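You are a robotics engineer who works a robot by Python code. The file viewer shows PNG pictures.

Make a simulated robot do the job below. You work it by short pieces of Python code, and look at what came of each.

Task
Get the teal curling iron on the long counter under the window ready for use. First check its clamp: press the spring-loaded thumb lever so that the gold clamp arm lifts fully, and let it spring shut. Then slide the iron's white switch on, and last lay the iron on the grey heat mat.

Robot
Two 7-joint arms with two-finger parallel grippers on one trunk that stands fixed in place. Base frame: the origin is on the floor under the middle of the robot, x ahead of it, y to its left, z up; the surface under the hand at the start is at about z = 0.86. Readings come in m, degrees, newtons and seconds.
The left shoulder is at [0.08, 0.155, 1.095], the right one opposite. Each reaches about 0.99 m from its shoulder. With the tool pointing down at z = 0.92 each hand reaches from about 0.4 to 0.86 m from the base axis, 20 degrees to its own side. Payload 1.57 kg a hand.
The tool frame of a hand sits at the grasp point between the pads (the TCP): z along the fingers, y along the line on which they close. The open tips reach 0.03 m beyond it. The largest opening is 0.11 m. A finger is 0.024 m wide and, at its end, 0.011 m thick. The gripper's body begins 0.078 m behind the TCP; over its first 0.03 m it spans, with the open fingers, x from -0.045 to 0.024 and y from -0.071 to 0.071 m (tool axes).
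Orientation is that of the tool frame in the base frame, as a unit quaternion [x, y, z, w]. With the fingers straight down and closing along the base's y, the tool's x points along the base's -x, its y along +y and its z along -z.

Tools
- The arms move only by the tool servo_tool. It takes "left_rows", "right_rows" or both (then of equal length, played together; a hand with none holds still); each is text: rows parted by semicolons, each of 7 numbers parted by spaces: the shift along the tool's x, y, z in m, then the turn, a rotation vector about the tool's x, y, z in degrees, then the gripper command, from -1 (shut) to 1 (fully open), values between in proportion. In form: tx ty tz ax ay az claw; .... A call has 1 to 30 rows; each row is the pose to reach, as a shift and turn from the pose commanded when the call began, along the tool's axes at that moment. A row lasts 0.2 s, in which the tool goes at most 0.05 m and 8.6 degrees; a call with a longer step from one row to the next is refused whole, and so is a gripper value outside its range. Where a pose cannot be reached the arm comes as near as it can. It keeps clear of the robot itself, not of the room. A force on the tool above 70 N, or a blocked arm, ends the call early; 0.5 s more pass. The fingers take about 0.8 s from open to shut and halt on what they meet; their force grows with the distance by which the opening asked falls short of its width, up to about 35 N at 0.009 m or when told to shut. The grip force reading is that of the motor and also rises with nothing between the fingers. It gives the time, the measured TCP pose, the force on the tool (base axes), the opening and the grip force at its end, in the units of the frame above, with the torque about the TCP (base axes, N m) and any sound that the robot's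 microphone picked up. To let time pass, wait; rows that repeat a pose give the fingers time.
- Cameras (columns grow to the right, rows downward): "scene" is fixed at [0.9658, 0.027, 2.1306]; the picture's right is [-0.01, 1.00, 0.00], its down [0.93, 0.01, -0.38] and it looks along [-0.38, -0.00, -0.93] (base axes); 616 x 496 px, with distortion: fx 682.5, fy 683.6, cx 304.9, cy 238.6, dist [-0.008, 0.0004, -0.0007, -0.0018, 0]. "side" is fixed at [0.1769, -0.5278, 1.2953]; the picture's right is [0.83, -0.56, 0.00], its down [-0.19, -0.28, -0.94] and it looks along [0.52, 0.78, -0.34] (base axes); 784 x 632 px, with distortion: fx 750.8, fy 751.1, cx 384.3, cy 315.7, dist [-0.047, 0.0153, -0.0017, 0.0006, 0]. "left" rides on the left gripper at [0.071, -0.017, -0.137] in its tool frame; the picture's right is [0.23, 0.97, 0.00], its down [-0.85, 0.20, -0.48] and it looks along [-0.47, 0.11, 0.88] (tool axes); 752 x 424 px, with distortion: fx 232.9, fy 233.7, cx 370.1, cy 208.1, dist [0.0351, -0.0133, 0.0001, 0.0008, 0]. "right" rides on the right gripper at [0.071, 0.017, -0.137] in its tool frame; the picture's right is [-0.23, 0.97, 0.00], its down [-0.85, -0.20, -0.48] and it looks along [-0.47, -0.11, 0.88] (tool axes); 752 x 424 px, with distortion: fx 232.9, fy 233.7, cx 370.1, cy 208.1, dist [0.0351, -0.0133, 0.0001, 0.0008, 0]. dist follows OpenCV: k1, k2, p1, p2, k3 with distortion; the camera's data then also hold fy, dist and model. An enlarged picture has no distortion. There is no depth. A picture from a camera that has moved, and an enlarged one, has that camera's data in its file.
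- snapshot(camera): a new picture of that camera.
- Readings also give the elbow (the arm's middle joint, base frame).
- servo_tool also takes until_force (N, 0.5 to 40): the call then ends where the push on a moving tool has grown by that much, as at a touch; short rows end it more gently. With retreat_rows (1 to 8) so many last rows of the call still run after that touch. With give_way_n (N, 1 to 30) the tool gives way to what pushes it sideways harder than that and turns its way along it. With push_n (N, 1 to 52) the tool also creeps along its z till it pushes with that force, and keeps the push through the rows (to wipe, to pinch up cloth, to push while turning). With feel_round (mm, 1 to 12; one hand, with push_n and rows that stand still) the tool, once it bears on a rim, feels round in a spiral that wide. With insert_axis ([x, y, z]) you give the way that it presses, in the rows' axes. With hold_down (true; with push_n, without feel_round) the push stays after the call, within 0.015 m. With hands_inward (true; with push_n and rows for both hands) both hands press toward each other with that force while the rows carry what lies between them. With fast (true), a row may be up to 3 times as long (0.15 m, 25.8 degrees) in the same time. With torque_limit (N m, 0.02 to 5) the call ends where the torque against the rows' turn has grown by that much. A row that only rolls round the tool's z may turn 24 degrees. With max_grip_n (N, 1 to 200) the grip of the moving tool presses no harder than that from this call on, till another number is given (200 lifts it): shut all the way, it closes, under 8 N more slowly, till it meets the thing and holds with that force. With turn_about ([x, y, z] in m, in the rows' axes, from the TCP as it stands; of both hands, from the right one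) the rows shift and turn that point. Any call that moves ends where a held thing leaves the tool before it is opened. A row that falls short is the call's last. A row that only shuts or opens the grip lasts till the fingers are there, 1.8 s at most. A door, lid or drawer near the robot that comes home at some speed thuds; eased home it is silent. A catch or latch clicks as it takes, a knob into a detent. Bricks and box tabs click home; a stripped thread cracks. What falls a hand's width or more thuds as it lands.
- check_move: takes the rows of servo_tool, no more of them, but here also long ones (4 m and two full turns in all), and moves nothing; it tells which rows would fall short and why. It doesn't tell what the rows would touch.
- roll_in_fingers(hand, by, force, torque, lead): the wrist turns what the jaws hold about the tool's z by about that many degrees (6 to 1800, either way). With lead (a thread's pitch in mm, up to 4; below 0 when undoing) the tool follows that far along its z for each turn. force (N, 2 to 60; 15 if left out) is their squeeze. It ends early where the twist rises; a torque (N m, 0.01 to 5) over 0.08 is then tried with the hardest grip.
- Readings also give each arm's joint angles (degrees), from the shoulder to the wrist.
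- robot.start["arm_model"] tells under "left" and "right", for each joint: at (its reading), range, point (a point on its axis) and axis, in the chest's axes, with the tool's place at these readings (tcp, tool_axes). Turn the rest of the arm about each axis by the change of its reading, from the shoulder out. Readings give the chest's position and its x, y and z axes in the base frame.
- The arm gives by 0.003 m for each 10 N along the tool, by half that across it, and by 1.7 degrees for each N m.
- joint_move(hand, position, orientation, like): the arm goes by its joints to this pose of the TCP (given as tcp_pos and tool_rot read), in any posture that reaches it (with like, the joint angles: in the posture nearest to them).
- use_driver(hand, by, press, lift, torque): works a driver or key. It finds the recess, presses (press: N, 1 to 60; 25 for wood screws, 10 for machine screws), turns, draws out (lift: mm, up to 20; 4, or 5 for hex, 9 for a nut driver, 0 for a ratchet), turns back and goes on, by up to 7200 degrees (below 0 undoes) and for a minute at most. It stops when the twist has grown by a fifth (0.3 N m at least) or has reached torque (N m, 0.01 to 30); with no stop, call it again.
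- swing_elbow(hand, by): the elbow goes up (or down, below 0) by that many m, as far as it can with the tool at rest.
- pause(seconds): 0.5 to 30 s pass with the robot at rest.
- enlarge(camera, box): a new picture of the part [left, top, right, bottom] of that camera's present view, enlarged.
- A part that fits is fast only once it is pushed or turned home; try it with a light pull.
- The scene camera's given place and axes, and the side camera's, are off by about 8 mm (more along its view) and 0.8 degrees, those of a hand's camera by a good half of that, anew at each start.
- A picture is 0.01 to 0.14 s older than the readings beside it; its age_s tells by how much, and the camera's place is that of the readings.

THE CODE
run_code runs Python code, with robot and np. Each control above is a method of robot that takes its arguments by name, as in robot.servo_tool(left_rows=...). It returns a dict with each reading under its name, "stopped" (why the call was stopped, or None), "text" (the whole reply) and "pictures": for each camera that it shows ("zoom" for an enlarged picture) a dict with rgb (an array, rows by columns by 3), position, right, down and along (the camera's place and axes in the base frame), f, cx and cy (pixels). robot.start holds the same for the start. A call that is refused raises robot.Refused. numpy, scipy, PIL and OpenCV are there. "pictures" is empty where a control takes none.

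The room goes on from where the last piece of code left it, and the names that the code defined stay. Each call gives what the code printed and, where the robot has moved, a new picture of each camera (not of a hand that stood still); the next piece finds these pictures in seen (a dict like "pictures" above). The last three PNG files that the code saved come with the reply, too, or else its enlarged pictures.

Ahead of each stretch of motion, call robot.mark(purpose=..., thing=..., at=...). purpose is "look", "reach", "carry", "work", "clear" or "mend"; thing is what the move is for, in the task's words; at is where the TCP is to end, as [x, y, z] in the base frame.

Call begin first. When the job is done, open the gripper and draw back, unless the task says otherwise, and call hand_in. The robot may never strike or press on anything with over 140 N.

Request:
begin()

```text
The code runs in /workdir/runs/start0.
clock: 0.0
left_tcp_pos: [0.4712, 0.2762, 1.1677]
left_tool_rot: [0.0, 1.0, 0.0, -0.001]
left_ft_force: [-0.4, 0.9, -0.1]
left_moment: [0.0, 0.02, 0.04]
left_finger_gap: 0.11
left_gripper_force: 0.0
left_joint angles: [9.9, 1.3, -0.1, 104.6, -9.4, 72.6, -7.3]
left_elbow: [0.1233, 0.2245, 1.4757]
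right_tcp_pos: [0.534, -0.2166, 1.2111]
right_tool_rot: [0.001, 1.0, 0.0, -0.001]
right_ft_force: [-0.3, 0.1, 0.3]
right_moment: [0.0, 0.02, 0.03]
right_finger_gap: 0.11
right_gripper_force: 0.0
right_joint angles: [-2.8, 9.3, -3.8, 89.6, -8.7, 81.0, 0.4]
right_elbow: [0.1802, -0.2145, 1.4727]
chest position: [0.0831, 0.0002, 1.0948]
chest axes: [[1.0, 0.0, -0.0026], [0.0, 1.0, -0.0001], [0.0026, 0.0001, 1.0]]
at 0 s; pictures: scene, right, left, side
```

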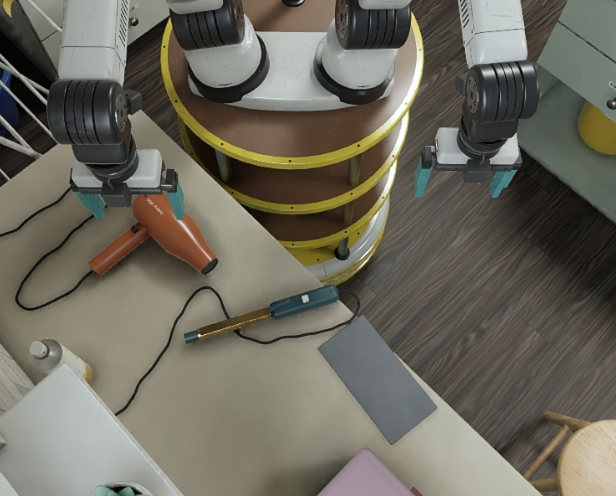

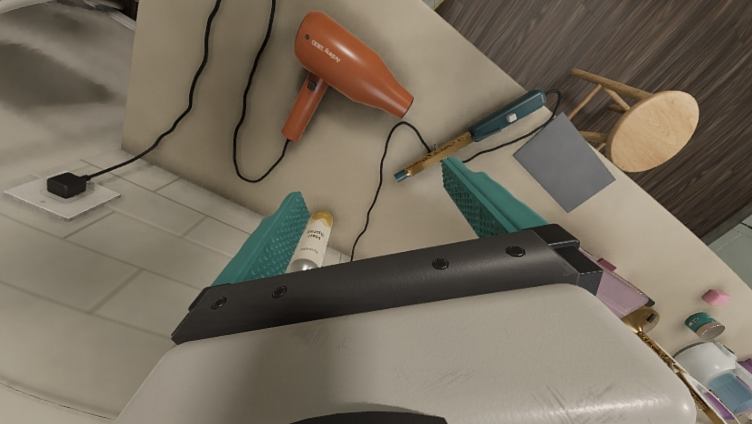

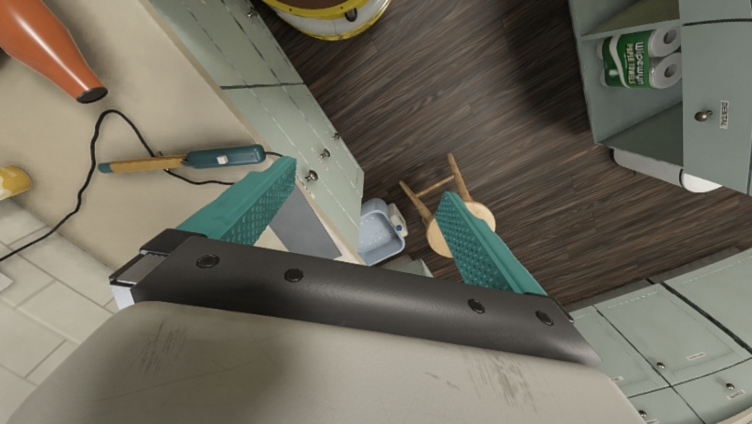

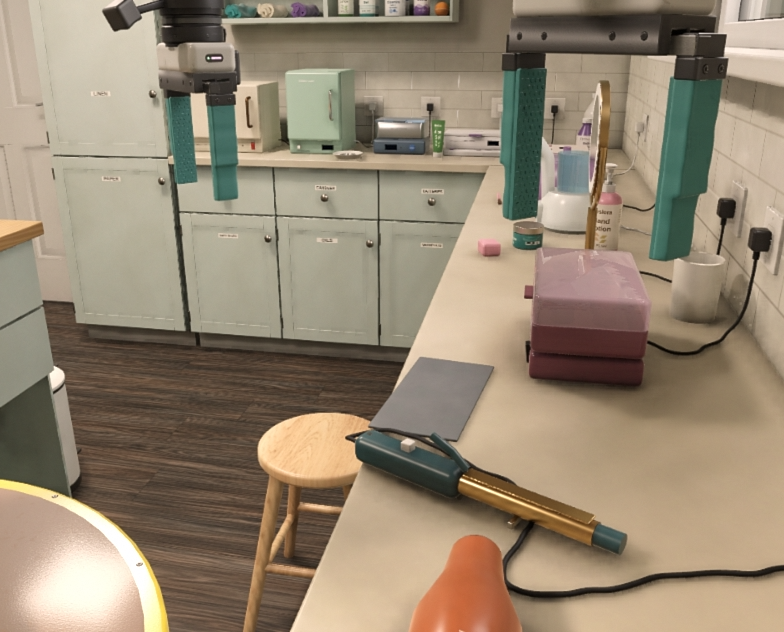

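```python
from PIL import Image
import cv2
S=robot.start
print(S.keys())
for k,v in S['pictures'].items():
    print(k,{a:b for a,b in v.items() if a!='rgb'})
z1=robot.enlarge(camera='scene',box=[170,250,370,390])
z2=robot.enlarge(camera='side',box=[335,400,645,590])
z3=robot.enlarge(camera='side',box=[340,410,490,520])
for i,z in enumerate([z1,z2,z3]):
    p=z['pictures']['zoom']
    print({a:b for a,b in p.items() if a!='rgb'},p['rgb'].shape)
    Image.fromarray(p['rgb']).save(f'z{i}.png')
print(S['arm_model'])
```

```text
dict_keys(['stopped', 'text', 'clock', 'left_tcp_pos', 'left_tool_rot', 'left_ft_force', 'left_moment', 'left_finger_gap', 'left_gripper_force', 'left_joint angles', 'left_elbow', 'right_tcp_pos', 'right_tool_rot', 'right_ft_force', 'right_moment', 'right_finger_gap', 'right_gripper_force', 'right_joint angles', 'right_elbow', 'chest position', 'chest axes', 'pictures', 'arm_model'])
scene {'position': array([0.9658, 0.027 , 2.1306]), 'right': array([-0.0101,  0.9999,  0.    ]), 'down': array([ 0.9258,  0.0094, -0.3779]), 'along': array([-0.3779, -0.0038, -0.9258]), 'f': 682.5, 'cx': 304.9, 'cy': 238.6, 'fy': 683.6, 'dist': array([-0.008 ,  0.0004, -0.0007, -0.0018,  0.    ]), 'model': 'radial', 'age_s': 0.081}
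right {'position': array([ 0.4625, -0.2001,  1.3472]), 'right': array([2.249e-01, 9.743e-01, 3.000e-04]), 'down': array([ 0.8565, -0.1978,  0.4767]), 'along': array([ 0.4645, -0.107 , -0.879 ]), 'f': 232.9, 'cx': 370.1, 'cy': 208.1, 'fy': 233.7, 'dist': array([ 0.0351, -0.0133,  0.0001,  0.0008,  0.    ]), 'model': 'radial', 'age_s': 0.1}
left {'position': array([0.3981, 0.2599, 1.304 ]), 'right': array([-2.264e-01,  9.741e-01,  9.000e-04]), 'down': array([0.8561, 0.1986, 0.4771]), 'along': array([ 0.4645,  0.1089, -0.8789]), 'f': 232.9, 'cx': 370.1, 'cy': 208.1, 'fy': 233.7, 'dist': array([ 0.0351, -0.0133,  0.0001,  0.0008,  0.    ]), 'model': 'radial', 'age_s': 0.085}
side {'position': array([ 0.1769, -0.5278,  1.2953]), 'right': array([ 0.8315, -0.5555,  0.    ]), 'down': array([-0.1902, -0.2848, -0.9395]), 'along': array([ 0.5219,  0.7813, -0.3425]), 'f': 750.8, 'cx': 384.3, 'cy': 315.7, 'fy': 751.1, 'dist': array([-0.047 ,  0.0153, -0.0017,  0.0006,  0.    ]), 'model': 'radial', 'age_s': 0.108}
{'position': array([0.9658, 0.027 , 2.1306]), 'right': array([-0.0101,  0.9999,  0.    ]), 'down': array([ 0.9258,  0.0094, -0.3779]), 'along': array([-0.3779, -0.0038, -0.9258]), 'f': 2101.5, 'cx': 415.1, 'cy': -0.3, 'age_s': 0.081} (500, 616, 3)
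{'position': array([ 0.1769, -0.5278,  1.2953]), 'right': array([ 0.8315, -0.5555,  0.    ]), 'down': array([-0.1902, -0.2848, -0.9395]), 'along': array([ 0.5219,  0.7813, -0.3425]), 'f': 1878.0, 'cx': 124.2, 'cy': -135.0, 'age_s': 0.108} (636, 784, 3)
{'position': array([ 0.1769, -0.5278,  1.2953]), 'right': array([ 0.8315, -0.5555,  0.    ]), 'down': array([-0.1902, -0.2848, -0.9395]), 'along': array([ 0.5219,  0.7813, -0.3425]), 'f': 3906.2, 'cx': 231.6, 'cy': -461.8, 'age_s': 0.108} (636, 784, 3)
{'left': {'at': [9.92, 1.32, -0.09, 104.62, -9.44, 72.58, -7.31], 'range': [[-129.0, 129.0], [-84.0, 118.0], [-147.0, 147.0], [2.0, 147.0], [-164.0, 164.0], [-115.0, 115.0], [-172.0, 172.0]], 'point': [[-0.0025, 0.131, -0.1477], [-0.0029, 0.1549, 0.0003], [-0.0005, 0.1741, 0.1164], [0.043, 0.2253, 0.3854], [0.1588, 0.2465, 0.3888], [0.3829, 0.2752, 0.3189], [0.3832, 0.2752, 0.2489]], 'axis': [[-0.0026, 0.1592, 0.9872], [-0.1719, 0.9725, -0.1573], [-0.0202, -0.1631, -0.9864], [-0.1735, 0.9722, -0.1572], [-0.9476, -0.1214, 0.2954], [-0.1272, 0.9919, -0.0005], [-0.0042, -0.0001, 1.0]], 'slides': [False, False, False, False, False, False, False], 'tcp': [0.3839, 0.2753, 0.0759], 'tool_axes': [[-1.0, 0.0001, -0.0042], [0.0001, 1.0, 0.0001], [0.0042, 0.0001, -1.0]]}, 'right': {'at': [-2.77, 9.28, -3.81, 89.64, -8.66, 80.95, 0.36], 'range': [[-129.0, 129.0], [-84.0, 118.0], [-147.0, 147.0], [2.0, 147.0], [-164.0, 164.0], [-115.0, 115.0], [-172.0, 172.0]], 'point': [[-0.0025, -0.1312, -0.1478], [-0.0029, -0.1551, 0.0003], [0.0158, -0.1727, 0.1151], [0.0974, -0.2135, 0.3769], [0.2132, -0.2186, 0.3975], [0.4469, -0.2171, 0.3613], [0.4472, -0.2171, 0.2913]], 'axis': [[0.0026, 0.1594, -0.9872], [-0.0488, 0.9861, 0.1591], [0.1586, -0.1496, 0.9759], [0.0169, 0.9887, 0.1488], [0.9882, 0.0062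, -0.1532], [-0.0062, 1.0, 0.0001], [0.0042, 0.0001, -1.0]], 'slides': [False, False, False, False, False, False, False], 'tcp': [0.448, -0.2171, 0.1183], 'tool_axes': [[-1.0, 0.0, -0.0042], [0.0, 1.0, 0.0001], [0.0042, 0.0001, -1.0]]}}
at 0 s; pictures: z0.png, z1.png, z2.png
```

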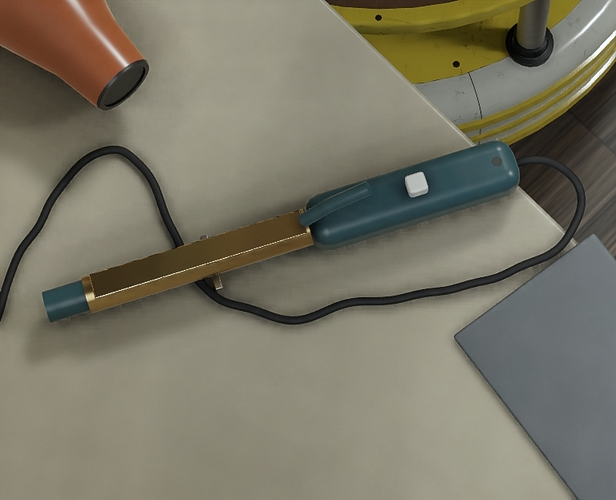

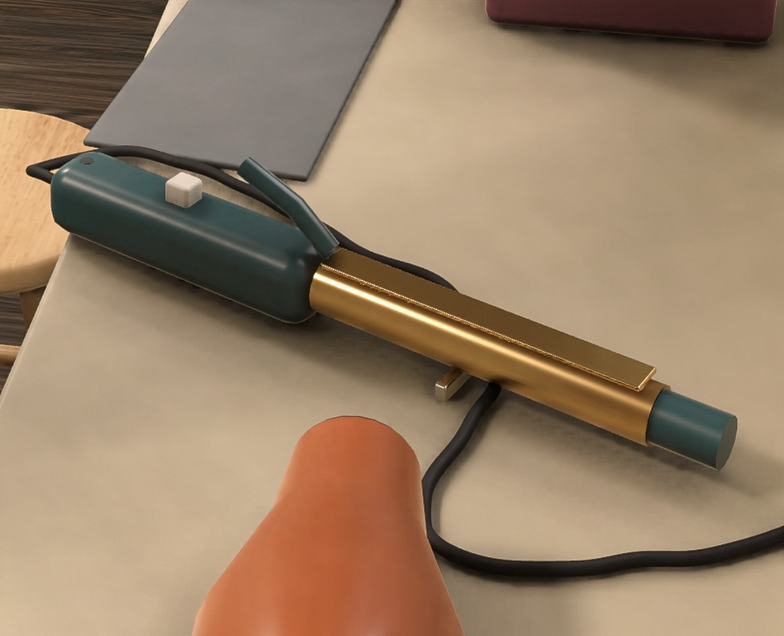

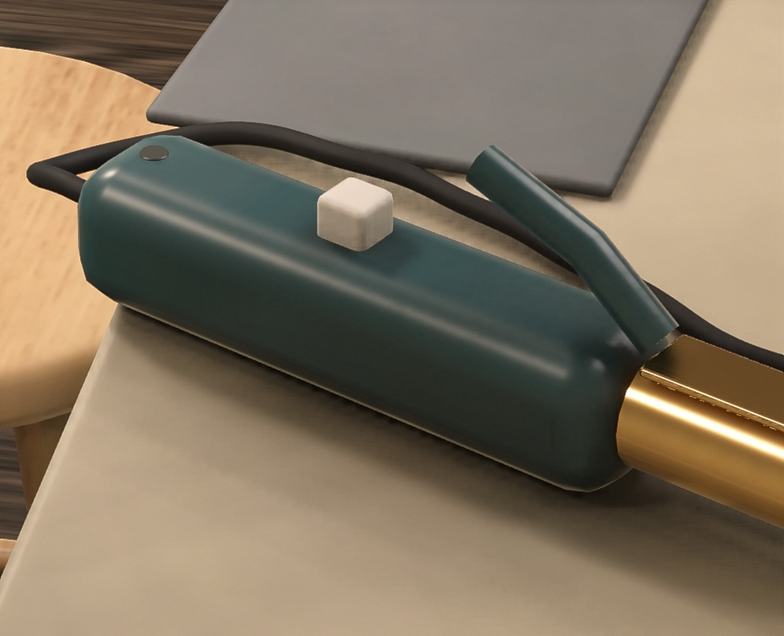

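```python
def zoom(cam,box,name):
    z=robot.enlarge(camera=cam,box=box)['pictures']['zoom']
    Image.fromarray(z['rgb']).save(name+'.png')
    return z
Za=z1['pictures']['zoom'];Zb=z2['pictures']['zoom'];Zc=z3['pictures']['zoom']
Zd=zoom('scene',[255,265,355,335],'zd')
Ze=zoom('right',[380,70,580,200],'ze')
Zf=zoom('left',[85,100,285,220],'zf')
for z in (Zd,Ze,Zf): print({a:b for a,b in z.items() if a!='rgb'},z['rgb'].shape)
```

```text
{'position': array([0.9658, 0.027 , 2.1306]), 'right': array([-0.0101,  0.9999,  0.    ]), 'down': array([ 0.9258,  0.0094, -0.3779]), 'along': array([-0.3779, -0.0038, -0.9258]), 'f': 4201.3, 'cx': 307.1, 'cy': -127.3, 'age_s': 0.081} (500, 616, 3)
{'position': array([ 0.4625, -0.2001,  1.3472]), 'right': array([2.249e-01, 9.743e-01, 3.000e-04]), 'down': array([ 0.8565, -0.1978,  0.4767]), 'along': array([ 0.4645, -0.107 , -0.879 ]), 'f': 763.6, 'cx': 23.2, 'cy': 446.4, 'age_s': 0.1} (421, 752, 3)
{'position': array([0.3981, 0.2599, 1.304 ]), 'right': array([-2.264e-01,  9.741e-01,  9.000e-04]), 'down': array([0.8561, 0.1986, 0.4771]), 'along': array([ 0.4645,  0.1089, -0.8789]), 'f': 826.9, 'cx': 1022.4, 'cy': 378.6, 'age_s': 0.085} (421, 752, 3)
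at 0 s; pictures: zd.png, ze.png, zf.png
```

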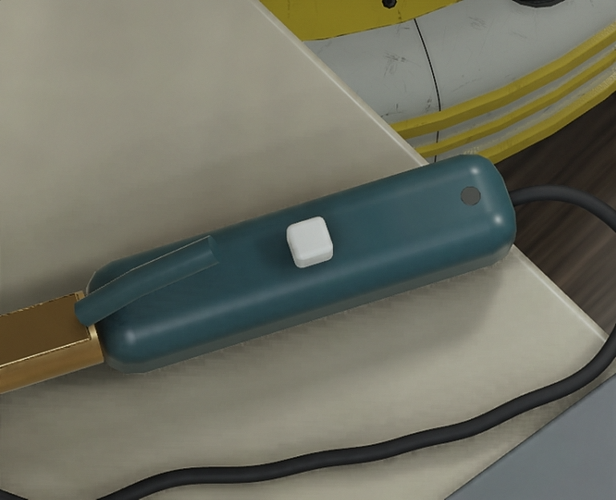

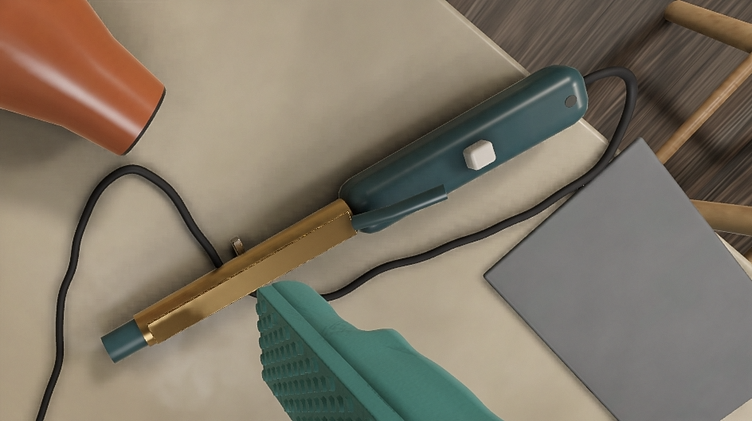

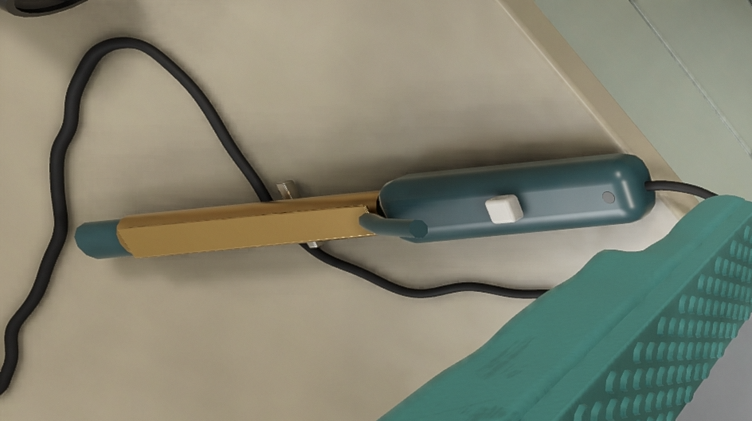

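```python
np.set_printoptions(precision=4,suppress=True,linewidth=150)
def ray(c,uv):
    fy=c.get('fy',c['f'])
    if 'dist' in c and c['dist'] is not None:
        K=np.array([[c['f'],0,c['cx']],[0,fy,c['cy']],[0,0,1.]])
        x,y=cv2.undistortPoints(np.array([[uv]],float),K,np.array(c['dist'],float))[0,0]
    else:
        x=(uv[0]-c['cx'])/c['f'];y=(uv[1]-c['cy'])/fy
    d=x*np.array(c['right'])+y*np.array(c['down'])+np.array(c['along'])
    return np.array(c['position'],float),d/np.linalg.norm(d)
def tri(obs,verb=True):
    A=np.zeros((3,3));b=np.zeros(3);rs=[ray(c,uv) for c,uv in obs]
    for o,d in rs:
        M=np.eye(3)-np.outer(d,d);A+=M;b+=M@o
    p=np.linalg.solve(A,b)
    res=[np.linalg.norm(np.cross(p-o,d))*1000 for o,d in rs]
    return p,np.round(res,1)
def onz(c,uv,z):
    o,d=ray(c,uv);return o+d*(z-o[2])/d[2]
def proj(c,p):
    v=np.array(p)-c['position'];x=v@c['right']/(v@c['along']);y=v@c['down']/(v@c['along'])
    fy=c.get('fy',c['f'])
    if 'dist' in c:
        k1,k2,p1,p2,k3=c['dist'];r2=x*x+y*y;k=1+k1*r2+k2*r2*r2+k3*r2**3
        x,y=x*k+2*p1*x*y+p2*(r2+2*x*x),y*k+p1*(r2+2*y*y)+2*p2*x*y
    return np.array([c['cx']+c['f']*x,c['cy']+fy*y])
F={
'led':[(Zd,(470.5,195.5)),(Zc,(153.5,153)),(Ze,(569.5,101)),(Zf,(608.5,197))],
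'switch_top':[(Zd,(310,238)),(Zc,(355,192)),(Ze,(483,154)),(Zf,(500,210))],
'lever_end':[(Zd,(213,250)),(Zc,(480,163)),(Ze,(445,192.5)),(Zf,(419,229))],
'tip_center':[(Za,(46,307)),(Zb,(727,443)),(Ze,(107,351))],
'clamp_end_far':[(Za,(96,298)),(Zb,(656,367)),(Ze,(158,341)),(Zf,(133,256))],
'clamp_end_near':[(Za,(90.5,275)),(Zb,(640,386)),(Ze,(148,324)),(Zf,(121,229))],
'mat_a':[(Za,(454,337)),(Zb,(307,179)),(Ze,(484,274))],
'mat_b':[(Za,(591,234)),(Zb,(84,143)),(Ze,(641,138))],
'stand_near':[(Za,(204,237)),(Zb,(441,385)),(Ze,(236,241)),(Zf,(283,184))],
}
P={}
for k,o in F.items():
    P[k],r=tri(o);print(k,P[k],r)
    if len(o)==4: print('    hands',tri(o[2:]),'fixed',tri(o[:2]))
sc=S['pictures']['scene'];sd=S['pictures']['side'];rc=S['pictures']['right'];lc=S['pictures']['left']
for k,o in {'mat_c':[(sc,(437.5,407)),(sd,(420,357)),(rc,(615,179))],'mat_d':[(sc,(391.5,444)),(sd,(494,366)),(rc,(567.5,212))]}.items():
    P[k],r=tri(o);print(k,P[k],r)
```

```text
led [0.5635 0.0797 0.893 ] [7.4 3.2 3.1 4. ]
    hands (array([0.5616, 0.0829, 0.8914]), array([0., 0.])) fixed (array([0.5655, 0.0759, 0.8965]), array([4.1, 4.1]))
switch_top [0.5797 0.0306 0.9013] [7.9 3.7 4.  4. ]
    hands (array([0.577 , 0.0338, 0.9003]), array([0., 0.])) fixed (array([0.5822, 0.027 , 0.9051]), array([4.4, 4.4]))
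lever_end [0.59   0.0019 0.919 ] [7.9 3.  3.7 3.5]
    hands (array([0.5879, 0.0052, 0.9184]), array([0.2, 0.2])) fixed (array([ 0.5914, -0.0018,  0.9221]), array([4.6, 4.6]))
tip_center [ 0.6556 -0.1927  0.8813] [7.9 2.4 5.8]
clamp_end_far [ 0.6519 -0.1607  0.8932] [8.5 3.1 6.2 2.3]
    hands (array([ 0.6473, -0.1559,  0.8957]), array([0.3, 0.3])) fixed (array([ 0.6543, -0.1636,  0.8965]), array([4.8, 4.8]))
clamp_end_near [ 0.6385 -0.1648  0.8926] [8.3 3.3 5.4 3.4]
    hands (array([ 0.6349, -0.1603,  0.8935]), array([0.4, 0.4])) fixed (array([ 0.6404, -0.1681,  0.8967]), array([4.4, 4.4]))
mat_a [0.666  0.0527 0.8661] [7.3 2.  6.2]
mat_b [0.6006 0.1371 0.8673] [7.  2.1 4.9]
stand_near [ 0.6064 -0.1001  0.8672] [8.5 3.5 4.5 3.8]
    hands (array([ 0.6036, -0.0964,  0.8671]), array([0.4, 0.4])) fixed (array([ 0.6084, -0.1036,  0.8713]), array([4.8, 4.8]))
mat_c [0.7726 0.2705 0.866 ] [6.3 3.3 6. ]
mat_d [0.838  0.1851 0.8663] [7.2 3.9 7.3]
at 0 s; pictures: none, as the robot has not moved
```

```python
from scipy.spatial.transform import Rotation as Rot, Slerp
UP=np.array([0,0,1.])
u=np.array([0.3133,-0.9497,0]);u/=np.linalg.norm(u);w=np.cross(UP,u)
led=np.array([0.5616,0.0829,0.8914]);O=led-0.013*u;O[2]=0
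def I(s,l,z): return O+s*u+l*w+z*UP
def toI(p): d=np.array(p)-O;return np.array([d@u,d@w,d[2]])
def onplane(c,uv,l=0):
    o,d=ray(c,uv);t=(l-(o-O)@w)/(d@w);return o+t*d
for n,uv in dict(led=(153.5,153),sw=(355,192),lev_end=(480,163),lev_top=(492,145),knee=(588,247),base=(658,343),cord=(80,187)).items():
    print(n,toI(onplane(Zc,uv)))
for n,uv,z in [('led',(470.5,195.5),.891),('rear',(512,200),.878),('front',(92,322),.878),('swf',(288,244),.9),('swr',(331,233),.9),('side1',(300,198),.879),('side2',(335,312),.872)]:
    print(n,toI(onz(Zd,uv,z)))
def frame(z,x):
    z=np.array(z)/np.linalg.norm(z);x=np.array(x)-z*(np.array(x)@z);x/=np.linalg.norm(x)
    return Rot.from_matrix(np.c_[x,np.cross(z,x),z])
def RL(uu,th=45): t=np.radians(th);return frame(np.sin(t)*uu-np.cos(t)*UP,-uu)
def RR(uu,th=14): t=np.radians(th);return frame(-np.sin(t)*uu-np.cos(t)*UP,uu)
def g(gap): return float(np.clip(gap/0.055-1,-1,1))
cmd={h:(np.array(S[h+'_tcp_pos']),Rot.from_quat(S[h+'_tool_rot'])) for h in('left','right')}
def rows(h,poses):
    p0,r0=cmd[h];out=[]
    for p,r,c in poses:
        t=r0.inv().apply(p-p0);a=(r0.inv()*r).as_rotvec(degrees=True)
        out.append(' '.join(f'{v:.5f}' for v in (*t,*a,c)))
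    return '; '.join(out)
def ease(n,k=0.25):
    v=np.array([min(1,(i+.5)/(k*n),(n-i-.5)/(k*n)) for i in range(n)]);return np.cumsum(v)/v.sum()
def path(h,p1,r1,c0,c1,n,via=None):
    p0,r0=cmd[h];sl=Slerp([0,1],Rot.concatenate([r0,r1]));out=[]
    if via is None: via=(p0+p1)/2
    for t in ease(n):
        t=min(t,1);out.append(((1-t)**2*p0+2*t*(1-t)*via+t*t*p1,sl(t),c0+(c1-c0)*t))
    return out
rl=RL(u);rr=RR(u)
zl=rl.apply([0,0,1]);zr=rr.apply([0,0,1])
Lg=I(0.045,0,0.873)-0.03*zl
Lpre=Lg-0.06*zl
Rpre=I(0.097,0,0.923)-0.03*zr-0.035*zr
pl=path('left',Lpre,rl,1,g(0.066),18,via=Lpre-0.10*zl+0.04*UP)
pr=path('right',Rpre,rr,1,-1,18,via=Rpre-0.13*zr)
print(Lpre,Rpre)
print(robot.check_move(left_rows=rows('left',pl),right_rows=rows('right',pr))['text'])
m=np.array([0.791,0.611,0])
Lp=np.array([0.61,0.08,0.897])
print(robot.check_move(left_rows=rows('left',[(Lpre,rl,0),(Lg,rl,0),(Lg+0.06*UP,rl,0),((Lg+Lp)/2+0.06*UP,RL((u+m)/np.linalg.norm(u+m)),0),(Lp+0.06*UP,RL(m),0),(Lp,RL(m),0)]))['text'])
Zg=zoom('side',[480,0,760,280],'zg');Zh=zoom('side',[80,0,300,220],'zh');Zi=zoom('scene',[400,100,550,220],'zi')
```

```text
led [ 0.0169 -0.      0.8972]
sw [0.0688 0.     0.906 ]
lev_end [0.0985 0.     0.9228]
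lev_top [0.1012 0.     0.9276]
knee [0.1237 0.     0.9133]
base [0.1401 0.     0.8985]
cord [-0.0033 -0.      0.8821]
led [0.0236 0.0022 0.891 ]
rear [0.01   0.0037 0.878 ]
front [0.1461 0.0017 0.878 ]
swf [0.0829 0.0026 0.9   ]
swr [0.0693 0.0033 0.9   ]
side1 [ 0.0729 -0.0167  0.879 ]
side2 [0.0731 0.0198 0.872 ]
[0.5517 0.1129 0.9366] [ 0.5928 -0.0118  0.9861]
every row is in reach
every row is in reach
at 0 s; pictures: scene, side, zg.png, zh.png, zi.png
```

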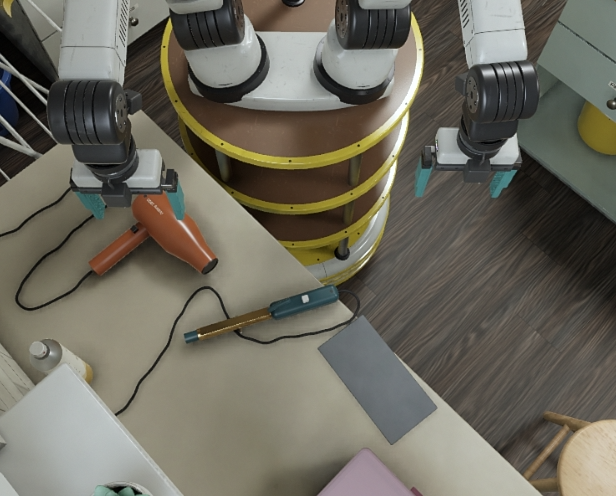

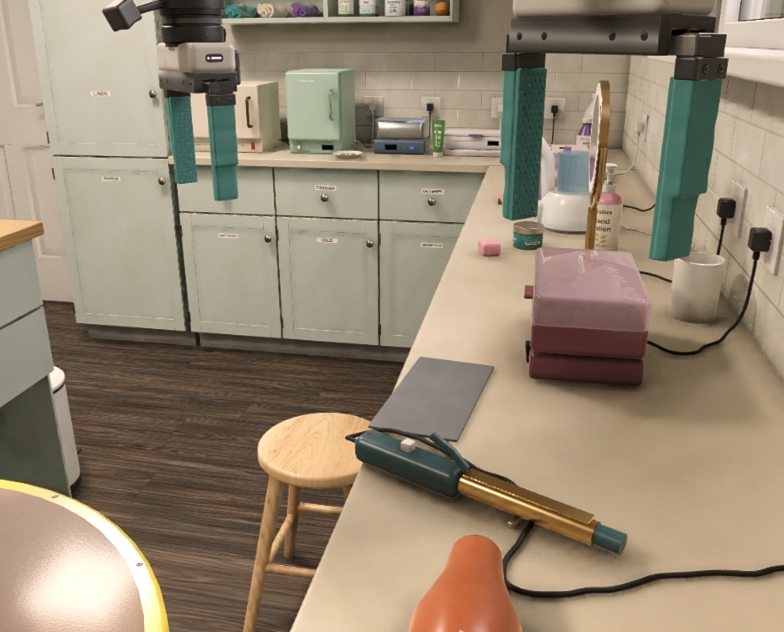

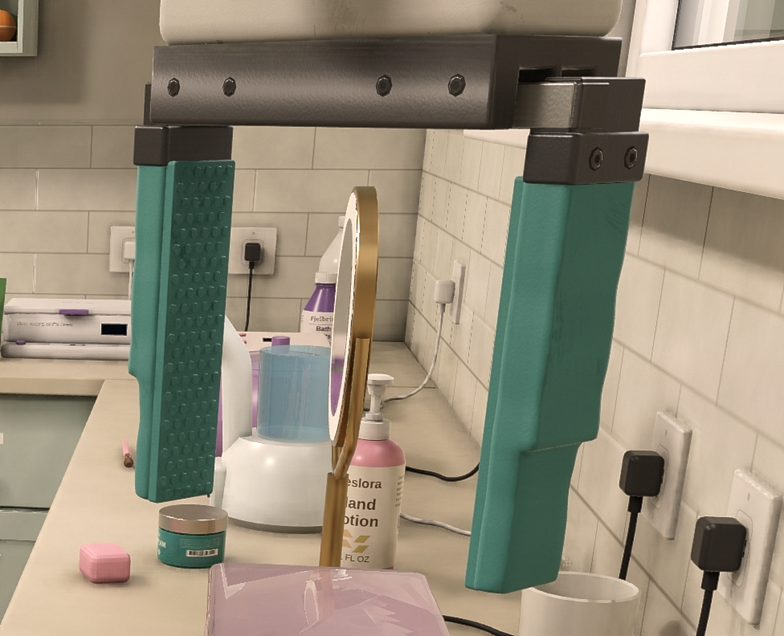

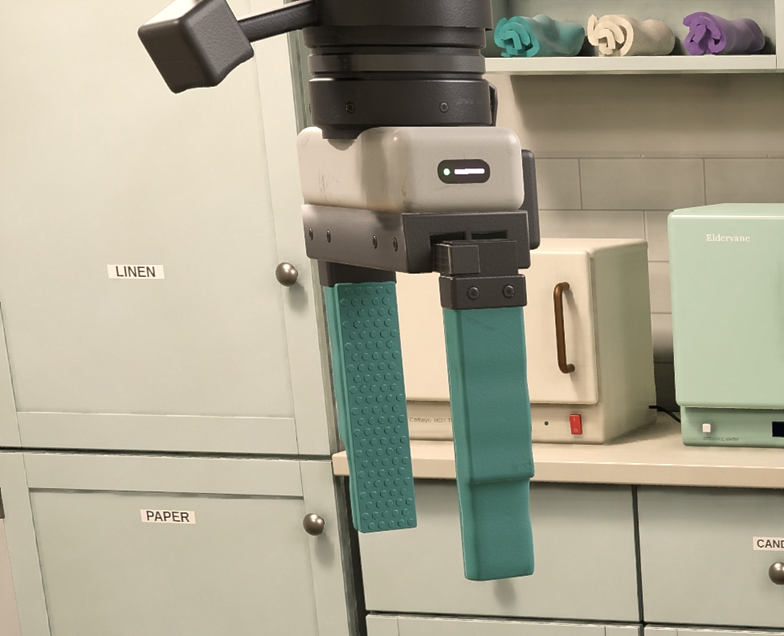

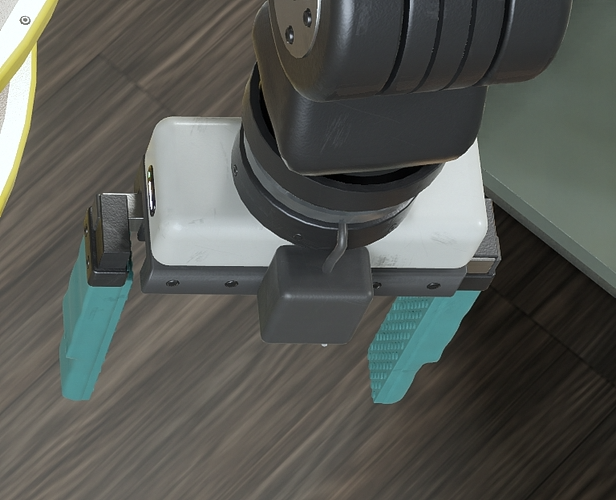

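```python
def show(r,hs=('left','right')):
    print('stopped',r['stopped'],'clock',r['clock'])
    for h in hs:
        if h+'_tcp_pos' not in r: continue
        p=np.array(r[h+'_tcp_pos']);q=Rot.from_quat(r[h+'_tool_rot'])
        print(h,p,'tipI',toI(p+q.apply([0,0,.03])),'F',r[h+'_ft_force'],'M',r[h+'_moment'],'gap',r[h+'_finger_gap'],'gf',r[h+'_gripper_force'],r[h+'_joint angles'])
def go(h,poses,**kw):
    r=robot.servo_tool(**{h+'_rows':rows(h,poses)},**kw)
    if r['stopped'] is None and not kw.get('until_force'): cmd[h]=(poses[-1][0],poses[-1][1])
    else: cmd[h]=(np.array(r[h+'_tcp_pos']),Rot.from_quat(r[h+'_tool_rot']))
    return r
robot.mark(purpose='reach',thing='teal curling iron (handle)',at=Lg.tolist())
r1=go('left',pl);show(r1);print(r1['text'])
```

```text
stopped None clock 4.7
left [0.5503 0.1115 0.9376] tipI [ 0.0035 -0.0017  0.9164] F [-0.1, -0.2, -1.0] M [0.0, 0.03, 0.0] gap 0.0659 gf 0.1 [34.1, 31.6, 22.5, 121.6, 48.6, 33.6, -130.1]
right [ 0.5342 -0.2163  1.2115] tipI [ 0.2885 -0.1198  1.1815] F [-0.1, 0.3, 0.5] M [-0.01, 0.01, -0.02] gap 0.11 gf 0.2 [-2.8, 9.3, -3.8, 89.6, -8.7, 81.1, 0.4]
clock: 4.7
left_tcp_pos: [0.5503, 0.1115, 0.9376]
left_tool_rot: [0.54, 0.75, -0.224, 0.31]
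left_ft_force: [-0.1, -0.2, -1.0]
left_moment: [0.0, 0.03, 0.0]
left_finger_gap: 0.0659
left_gripper_force: 0.1
left_joint angles: [34.1, 31.6, 22.5, 121.6, 48.6, 33.6, -130.1]
left_elbow: [0.2835, 0.3223, 1.3851]
right_tcp_pos: [0.5342, -0.2163, 1.2115]
right_tool_rot: [0.001, 1.0, 0.0, -0.001]
right_ft_force: [-0.1, 0.3, 0.5]
right_moment: [-0.01, 0.01, -0.02]
right_finger_gap: 0.11
right_gripper_force: 0.2
right_joint angles: [-2.8, 9.3, -3.8, 89.6, -8.7, 81.1, 0.4]
right_elbow: [0.1802, -0.2145, 1.4727]
left joints allow a turn about the tool's z of: [140.0, -320.0]
chest position: [0.0835, 0.0004, 1.0947]
chest axes: [[1.0, 0.0, -0.003], [0.0, 1.0, -0.0002], [0.003, 0.0002, 1.0]]
at 5 s; pictures: scene, left, side
```

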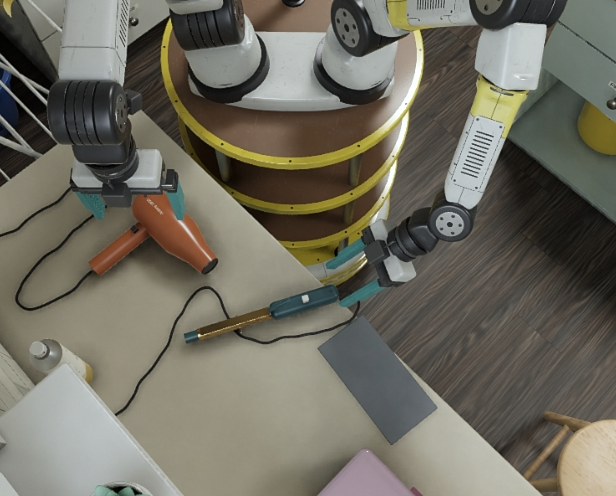

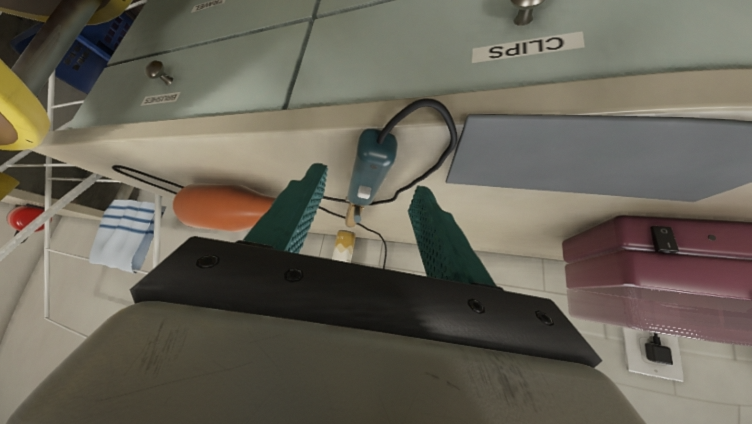

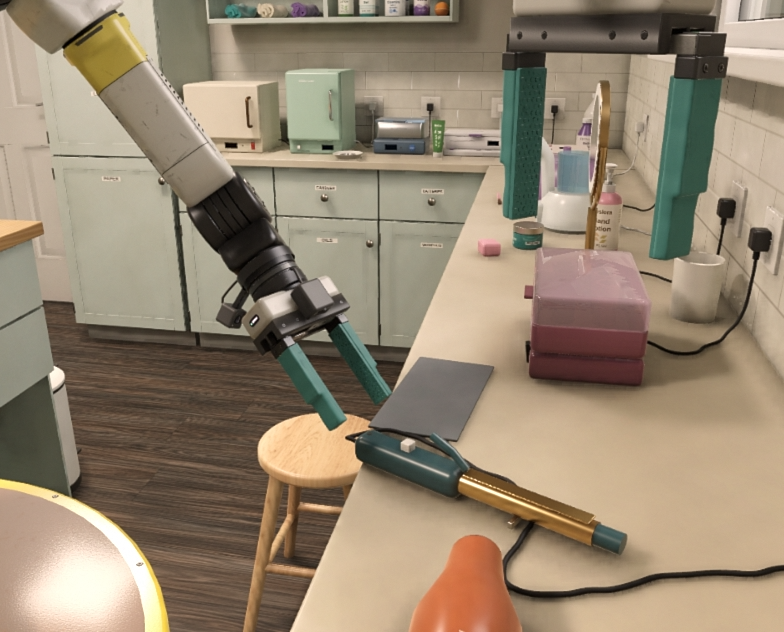

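```python
Zj=zoom('left',[290,100,470,240],'zj');Zk=zoom('side',[300,370,480,510],'zk');Zl=zoom('scene',[265,235,385,335],'zl')
for n,p in dict(led=led,sw=[0.577,0.0338,0.9003],lev=[0.5879,0.0052,0.9184]).items(): print(n,proj(Zj,p),proj(Zk,p),proj(Zl,p))
def tool(r,h,v): return np.array(r[h+'_tcp_pos'])+Rot.from_quat(r[h+'_tool_rot']).apply(v)
for sy in(-1,1):
  for sx in(-1,1):
    for t in (0,.011):
      p=tool(r1,'left',[sx*.012,sy*(.033+t),.03]);print(sx,sy,t,proj(Zj,p),proj(Zk,p),proj(Zl,p))
```

```text
led [365.9715 196.9082] [289.9717 304.8612] [364.7789 266.7891]
sw [331.5848 284.1602] [453.3275 338.5604] [235.5214 297.2146]
lev [315.5431 354.6631] [562.7787 308.6236] [158.4028 309.86  ]
-1 -1 0 [217.898  280.1608] [194.2734 236.5719] [341.2115 154.2896]
-1 -1 0.011 [175.7106 271.3885] [164.0005 253.9477] [331.8131 128.0735]
1 -1 0 [231.8825 193.5355] [142.6762 278.2283] [381.9041 156.5488]
1 -1 0.011 [187.0466 183.5862] [112.4665 295.6928] [372.5101 130.6815]
-1 1 0 [459.8981 330.4814] [363.3722 139.5137] [398.8394 315.0392]
-1 1 0.011 [498.47   338.5018] [389.6289 124.4431] [408.6555 342.4208]
1 1 0 [488.3417 250.4447] [311.6527 180.541 ] [439.4881 315.112 ]
1 1 0.011 [529.103  259.4898] [337.9255 165.3524] [449.2939 342.113 ]
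at 5 s; pictures: zj.png, zk.png, zl.png
```

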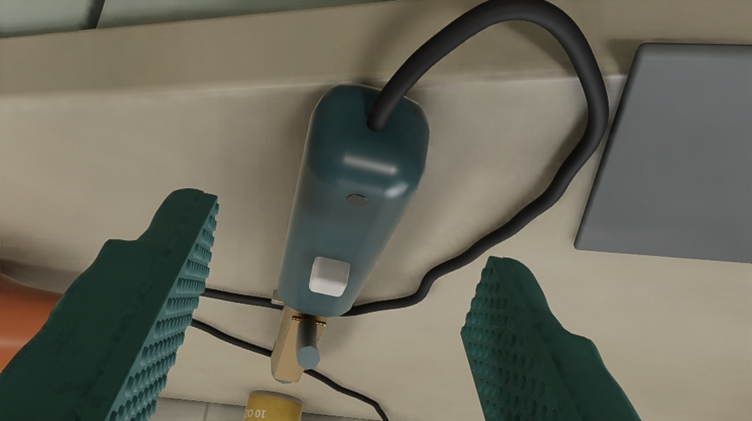

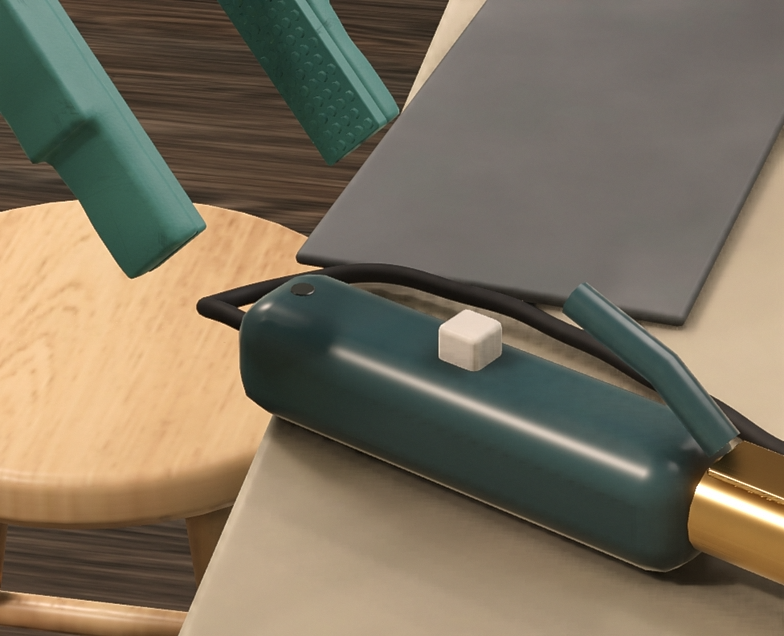

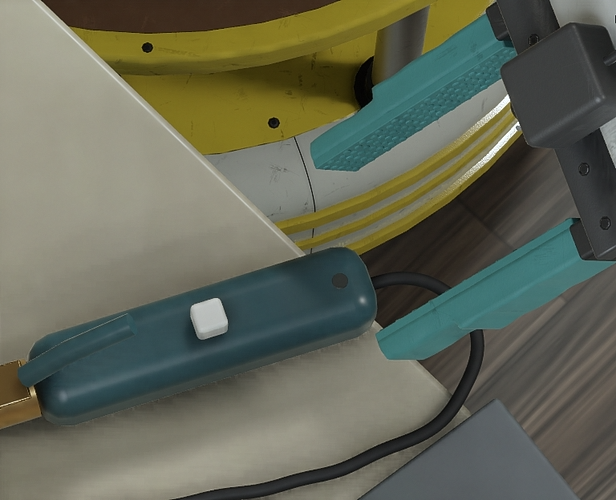

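```python
Lg=I(0.044,0.0006,0.8722)-0.03*zl
p=path('left',Lg,rl,g(0.066),g(0.052),6)
p+=[(Lg,rl,g(0.044)),(Lg,rl,g(0.036)),(Lg,rl,g(0.030)),(Lg,rl,-1)]
r2=go('left',p);show(r2)
Zm=zoom('side',[300,370,480,510],'zk');Zn=zoom('scene',[265,235,385,335],'zl');Zo=zoom('left',[290,100,470,260],'zj')
```

```text
stopped None clock 8.2
left [0.5631 0.0723 0.8959] tipI [ 0.0448 -0.002   0.8747] F [1.4, 0.3, 0.0] M [0.28, 0.11, -0.01] gap 0.0338 gf 34.7 [32.2, 39.5, 25.9, 120.7, 52.1, 25.4, -133.8]
right [ 0.5343 -0.2164  1.2115] tipI [ 0.2887 -0.1197  1.1815] F [-0.3, 0.2, 0.8] M [0.0, 0.03, -0.01] gap 0.11 gf 0.1 [-2.8, 9.3, -3.8, 89.6, -8.7, 81.1, 0.4]
at 8 s; pictures: scene, left, side, zk.png, zl.png, zj.png
```

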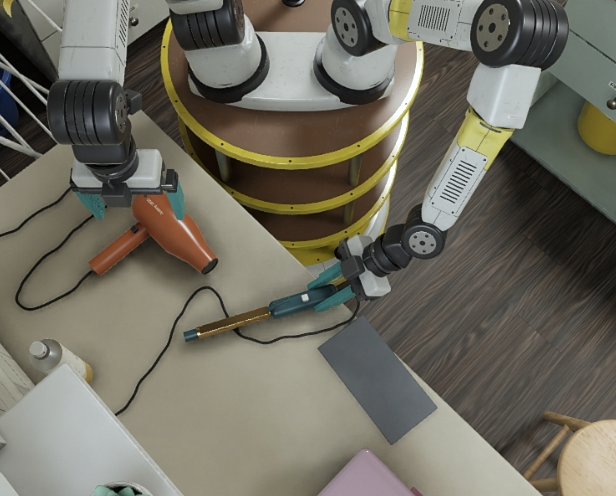

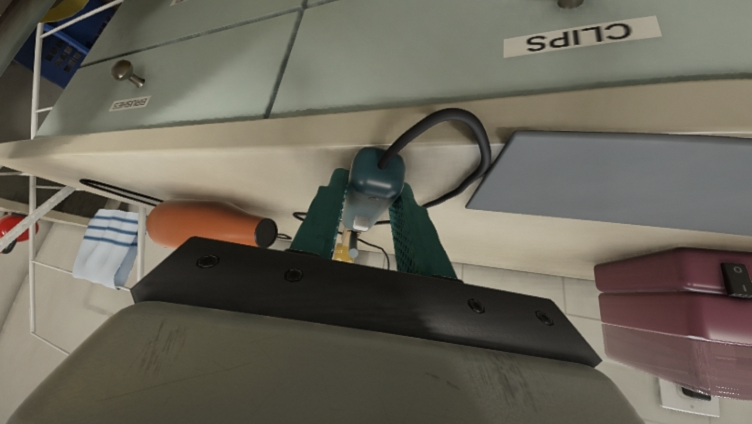

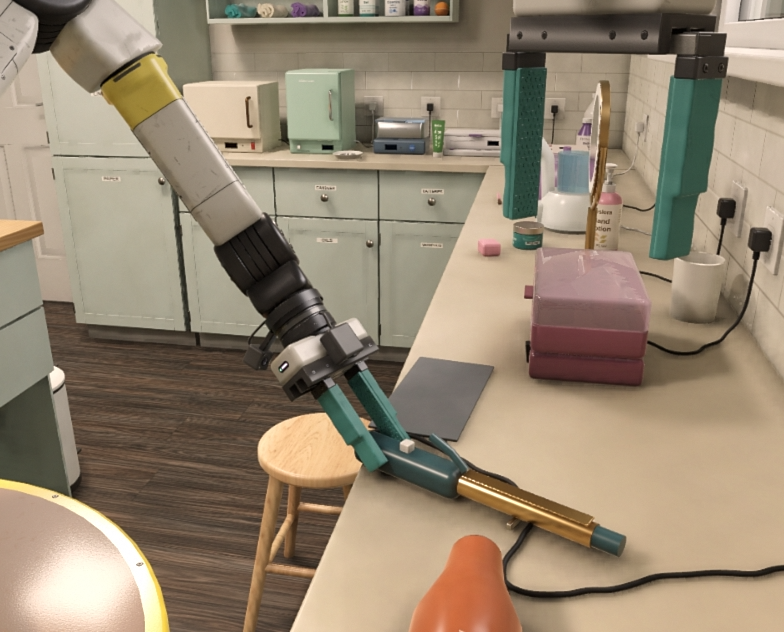

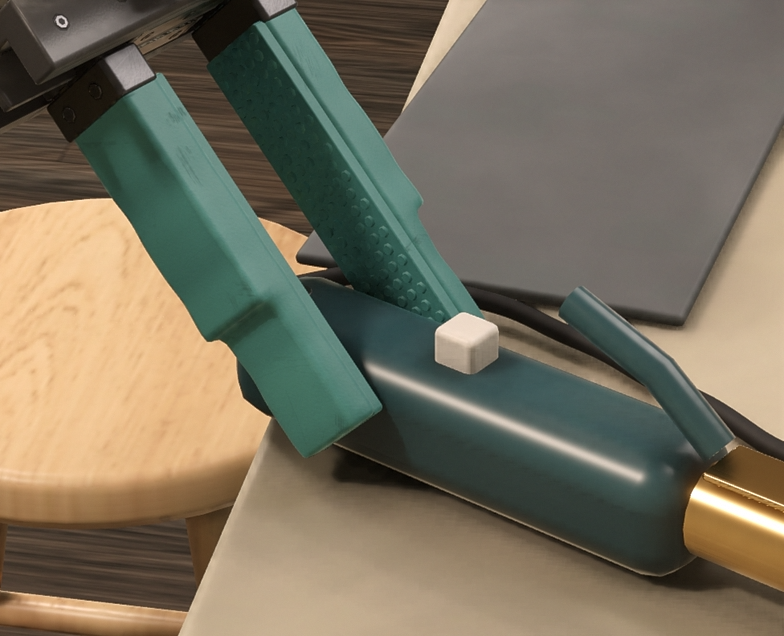

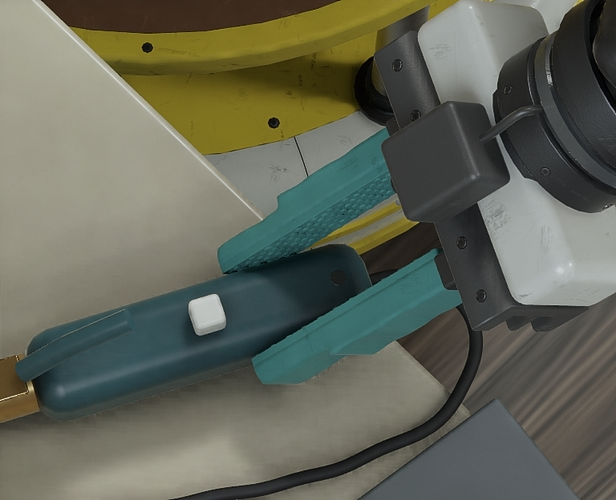

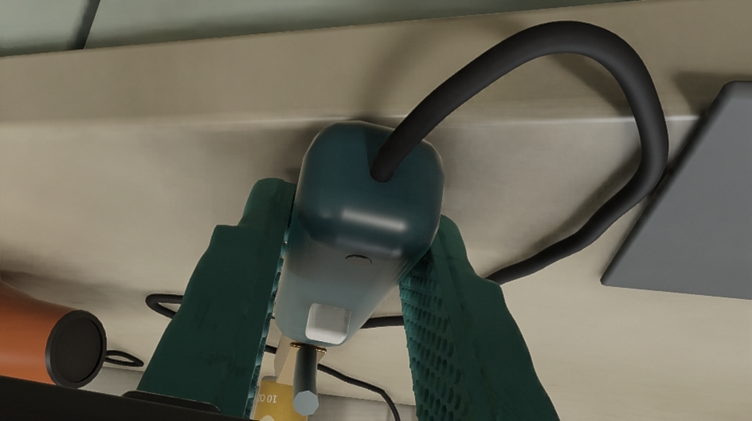

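```python
rr=RR(u,6);zr=rr.apply([0,0,1])
def RT(s,l,z): return I(s,l,z)-0.03*zr
Rpre=RT(0.100,-0.0025,0.938)
pr=path('right',Rpre,rr,1,-1,18,via=Rpre-0.16*zr)
pr=[(p,r,max(-1,1-2*(i+1)/13)) for i,(p,r,c) in enumerate(pr)]
print(robot.check_move(right_rows=rows('right',pr))['text'])
robot.mark(purpose='reach',thing='thumb lever',at=Rpre.tolist())
r3=go('right',pr);show(r3)
Zm=zoom('side',[340,350,520,490],'zk');Zn=zoom('right',[270,110,470,260],'zl');Zo=zoom('left',[290,160,430,280],'zj')
for sy in(-1,1):
  for sx in(-1,1):
      p=tool(r3,'right',[sx*.012,sy*.011,.03]);print(sx,sy,proj(Zm,p),proj(Zn,p))
print(proj(Zm,I(0.0975,-0.0025,0.9235)),proj(Zn,I(0.0975,-0.0025,0.9235)))
```

```text
every row is in reach
stopped None clock 12.9
left [0.5629 0.0725 0.8959] tipI [ 0.0444 -0.002   0.8746] F [0.9, -0.7, 4.0] M [0.39, 0.04, -0.03] gap 0.0338 gf 34.9 [31.9, 39.3, 25.7, 120.7, 51.9, 25.3, -133.4]
right [ 0.5873 -0.0027  0.9686] tipI [ 0.0993 -0.0024  0.9388] F [-0.5, -1.2, 0.2] M [0.01, 0.0, 0.01] gap 0.0 gf 24.0 [-1.9, 35.2, 19.2, 99.2, -17.9, 51.3, -78.4]
-1 -1 [382.5744 290.925 ] [347.9121 266.3142]
1 -1 [467.7245 330.0069] [325.8156 189.7112]
-1 1 [327.8596 326.277 ] [423.2293 250.6862]
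1 1 [413.9395 366.851 ] [405.6382 172.0222]
[389.8823 384.6788] [376.3535 200.5243]
at 13 s; pictures: scene, right, side, zk.png, zl.png, zj.png
```

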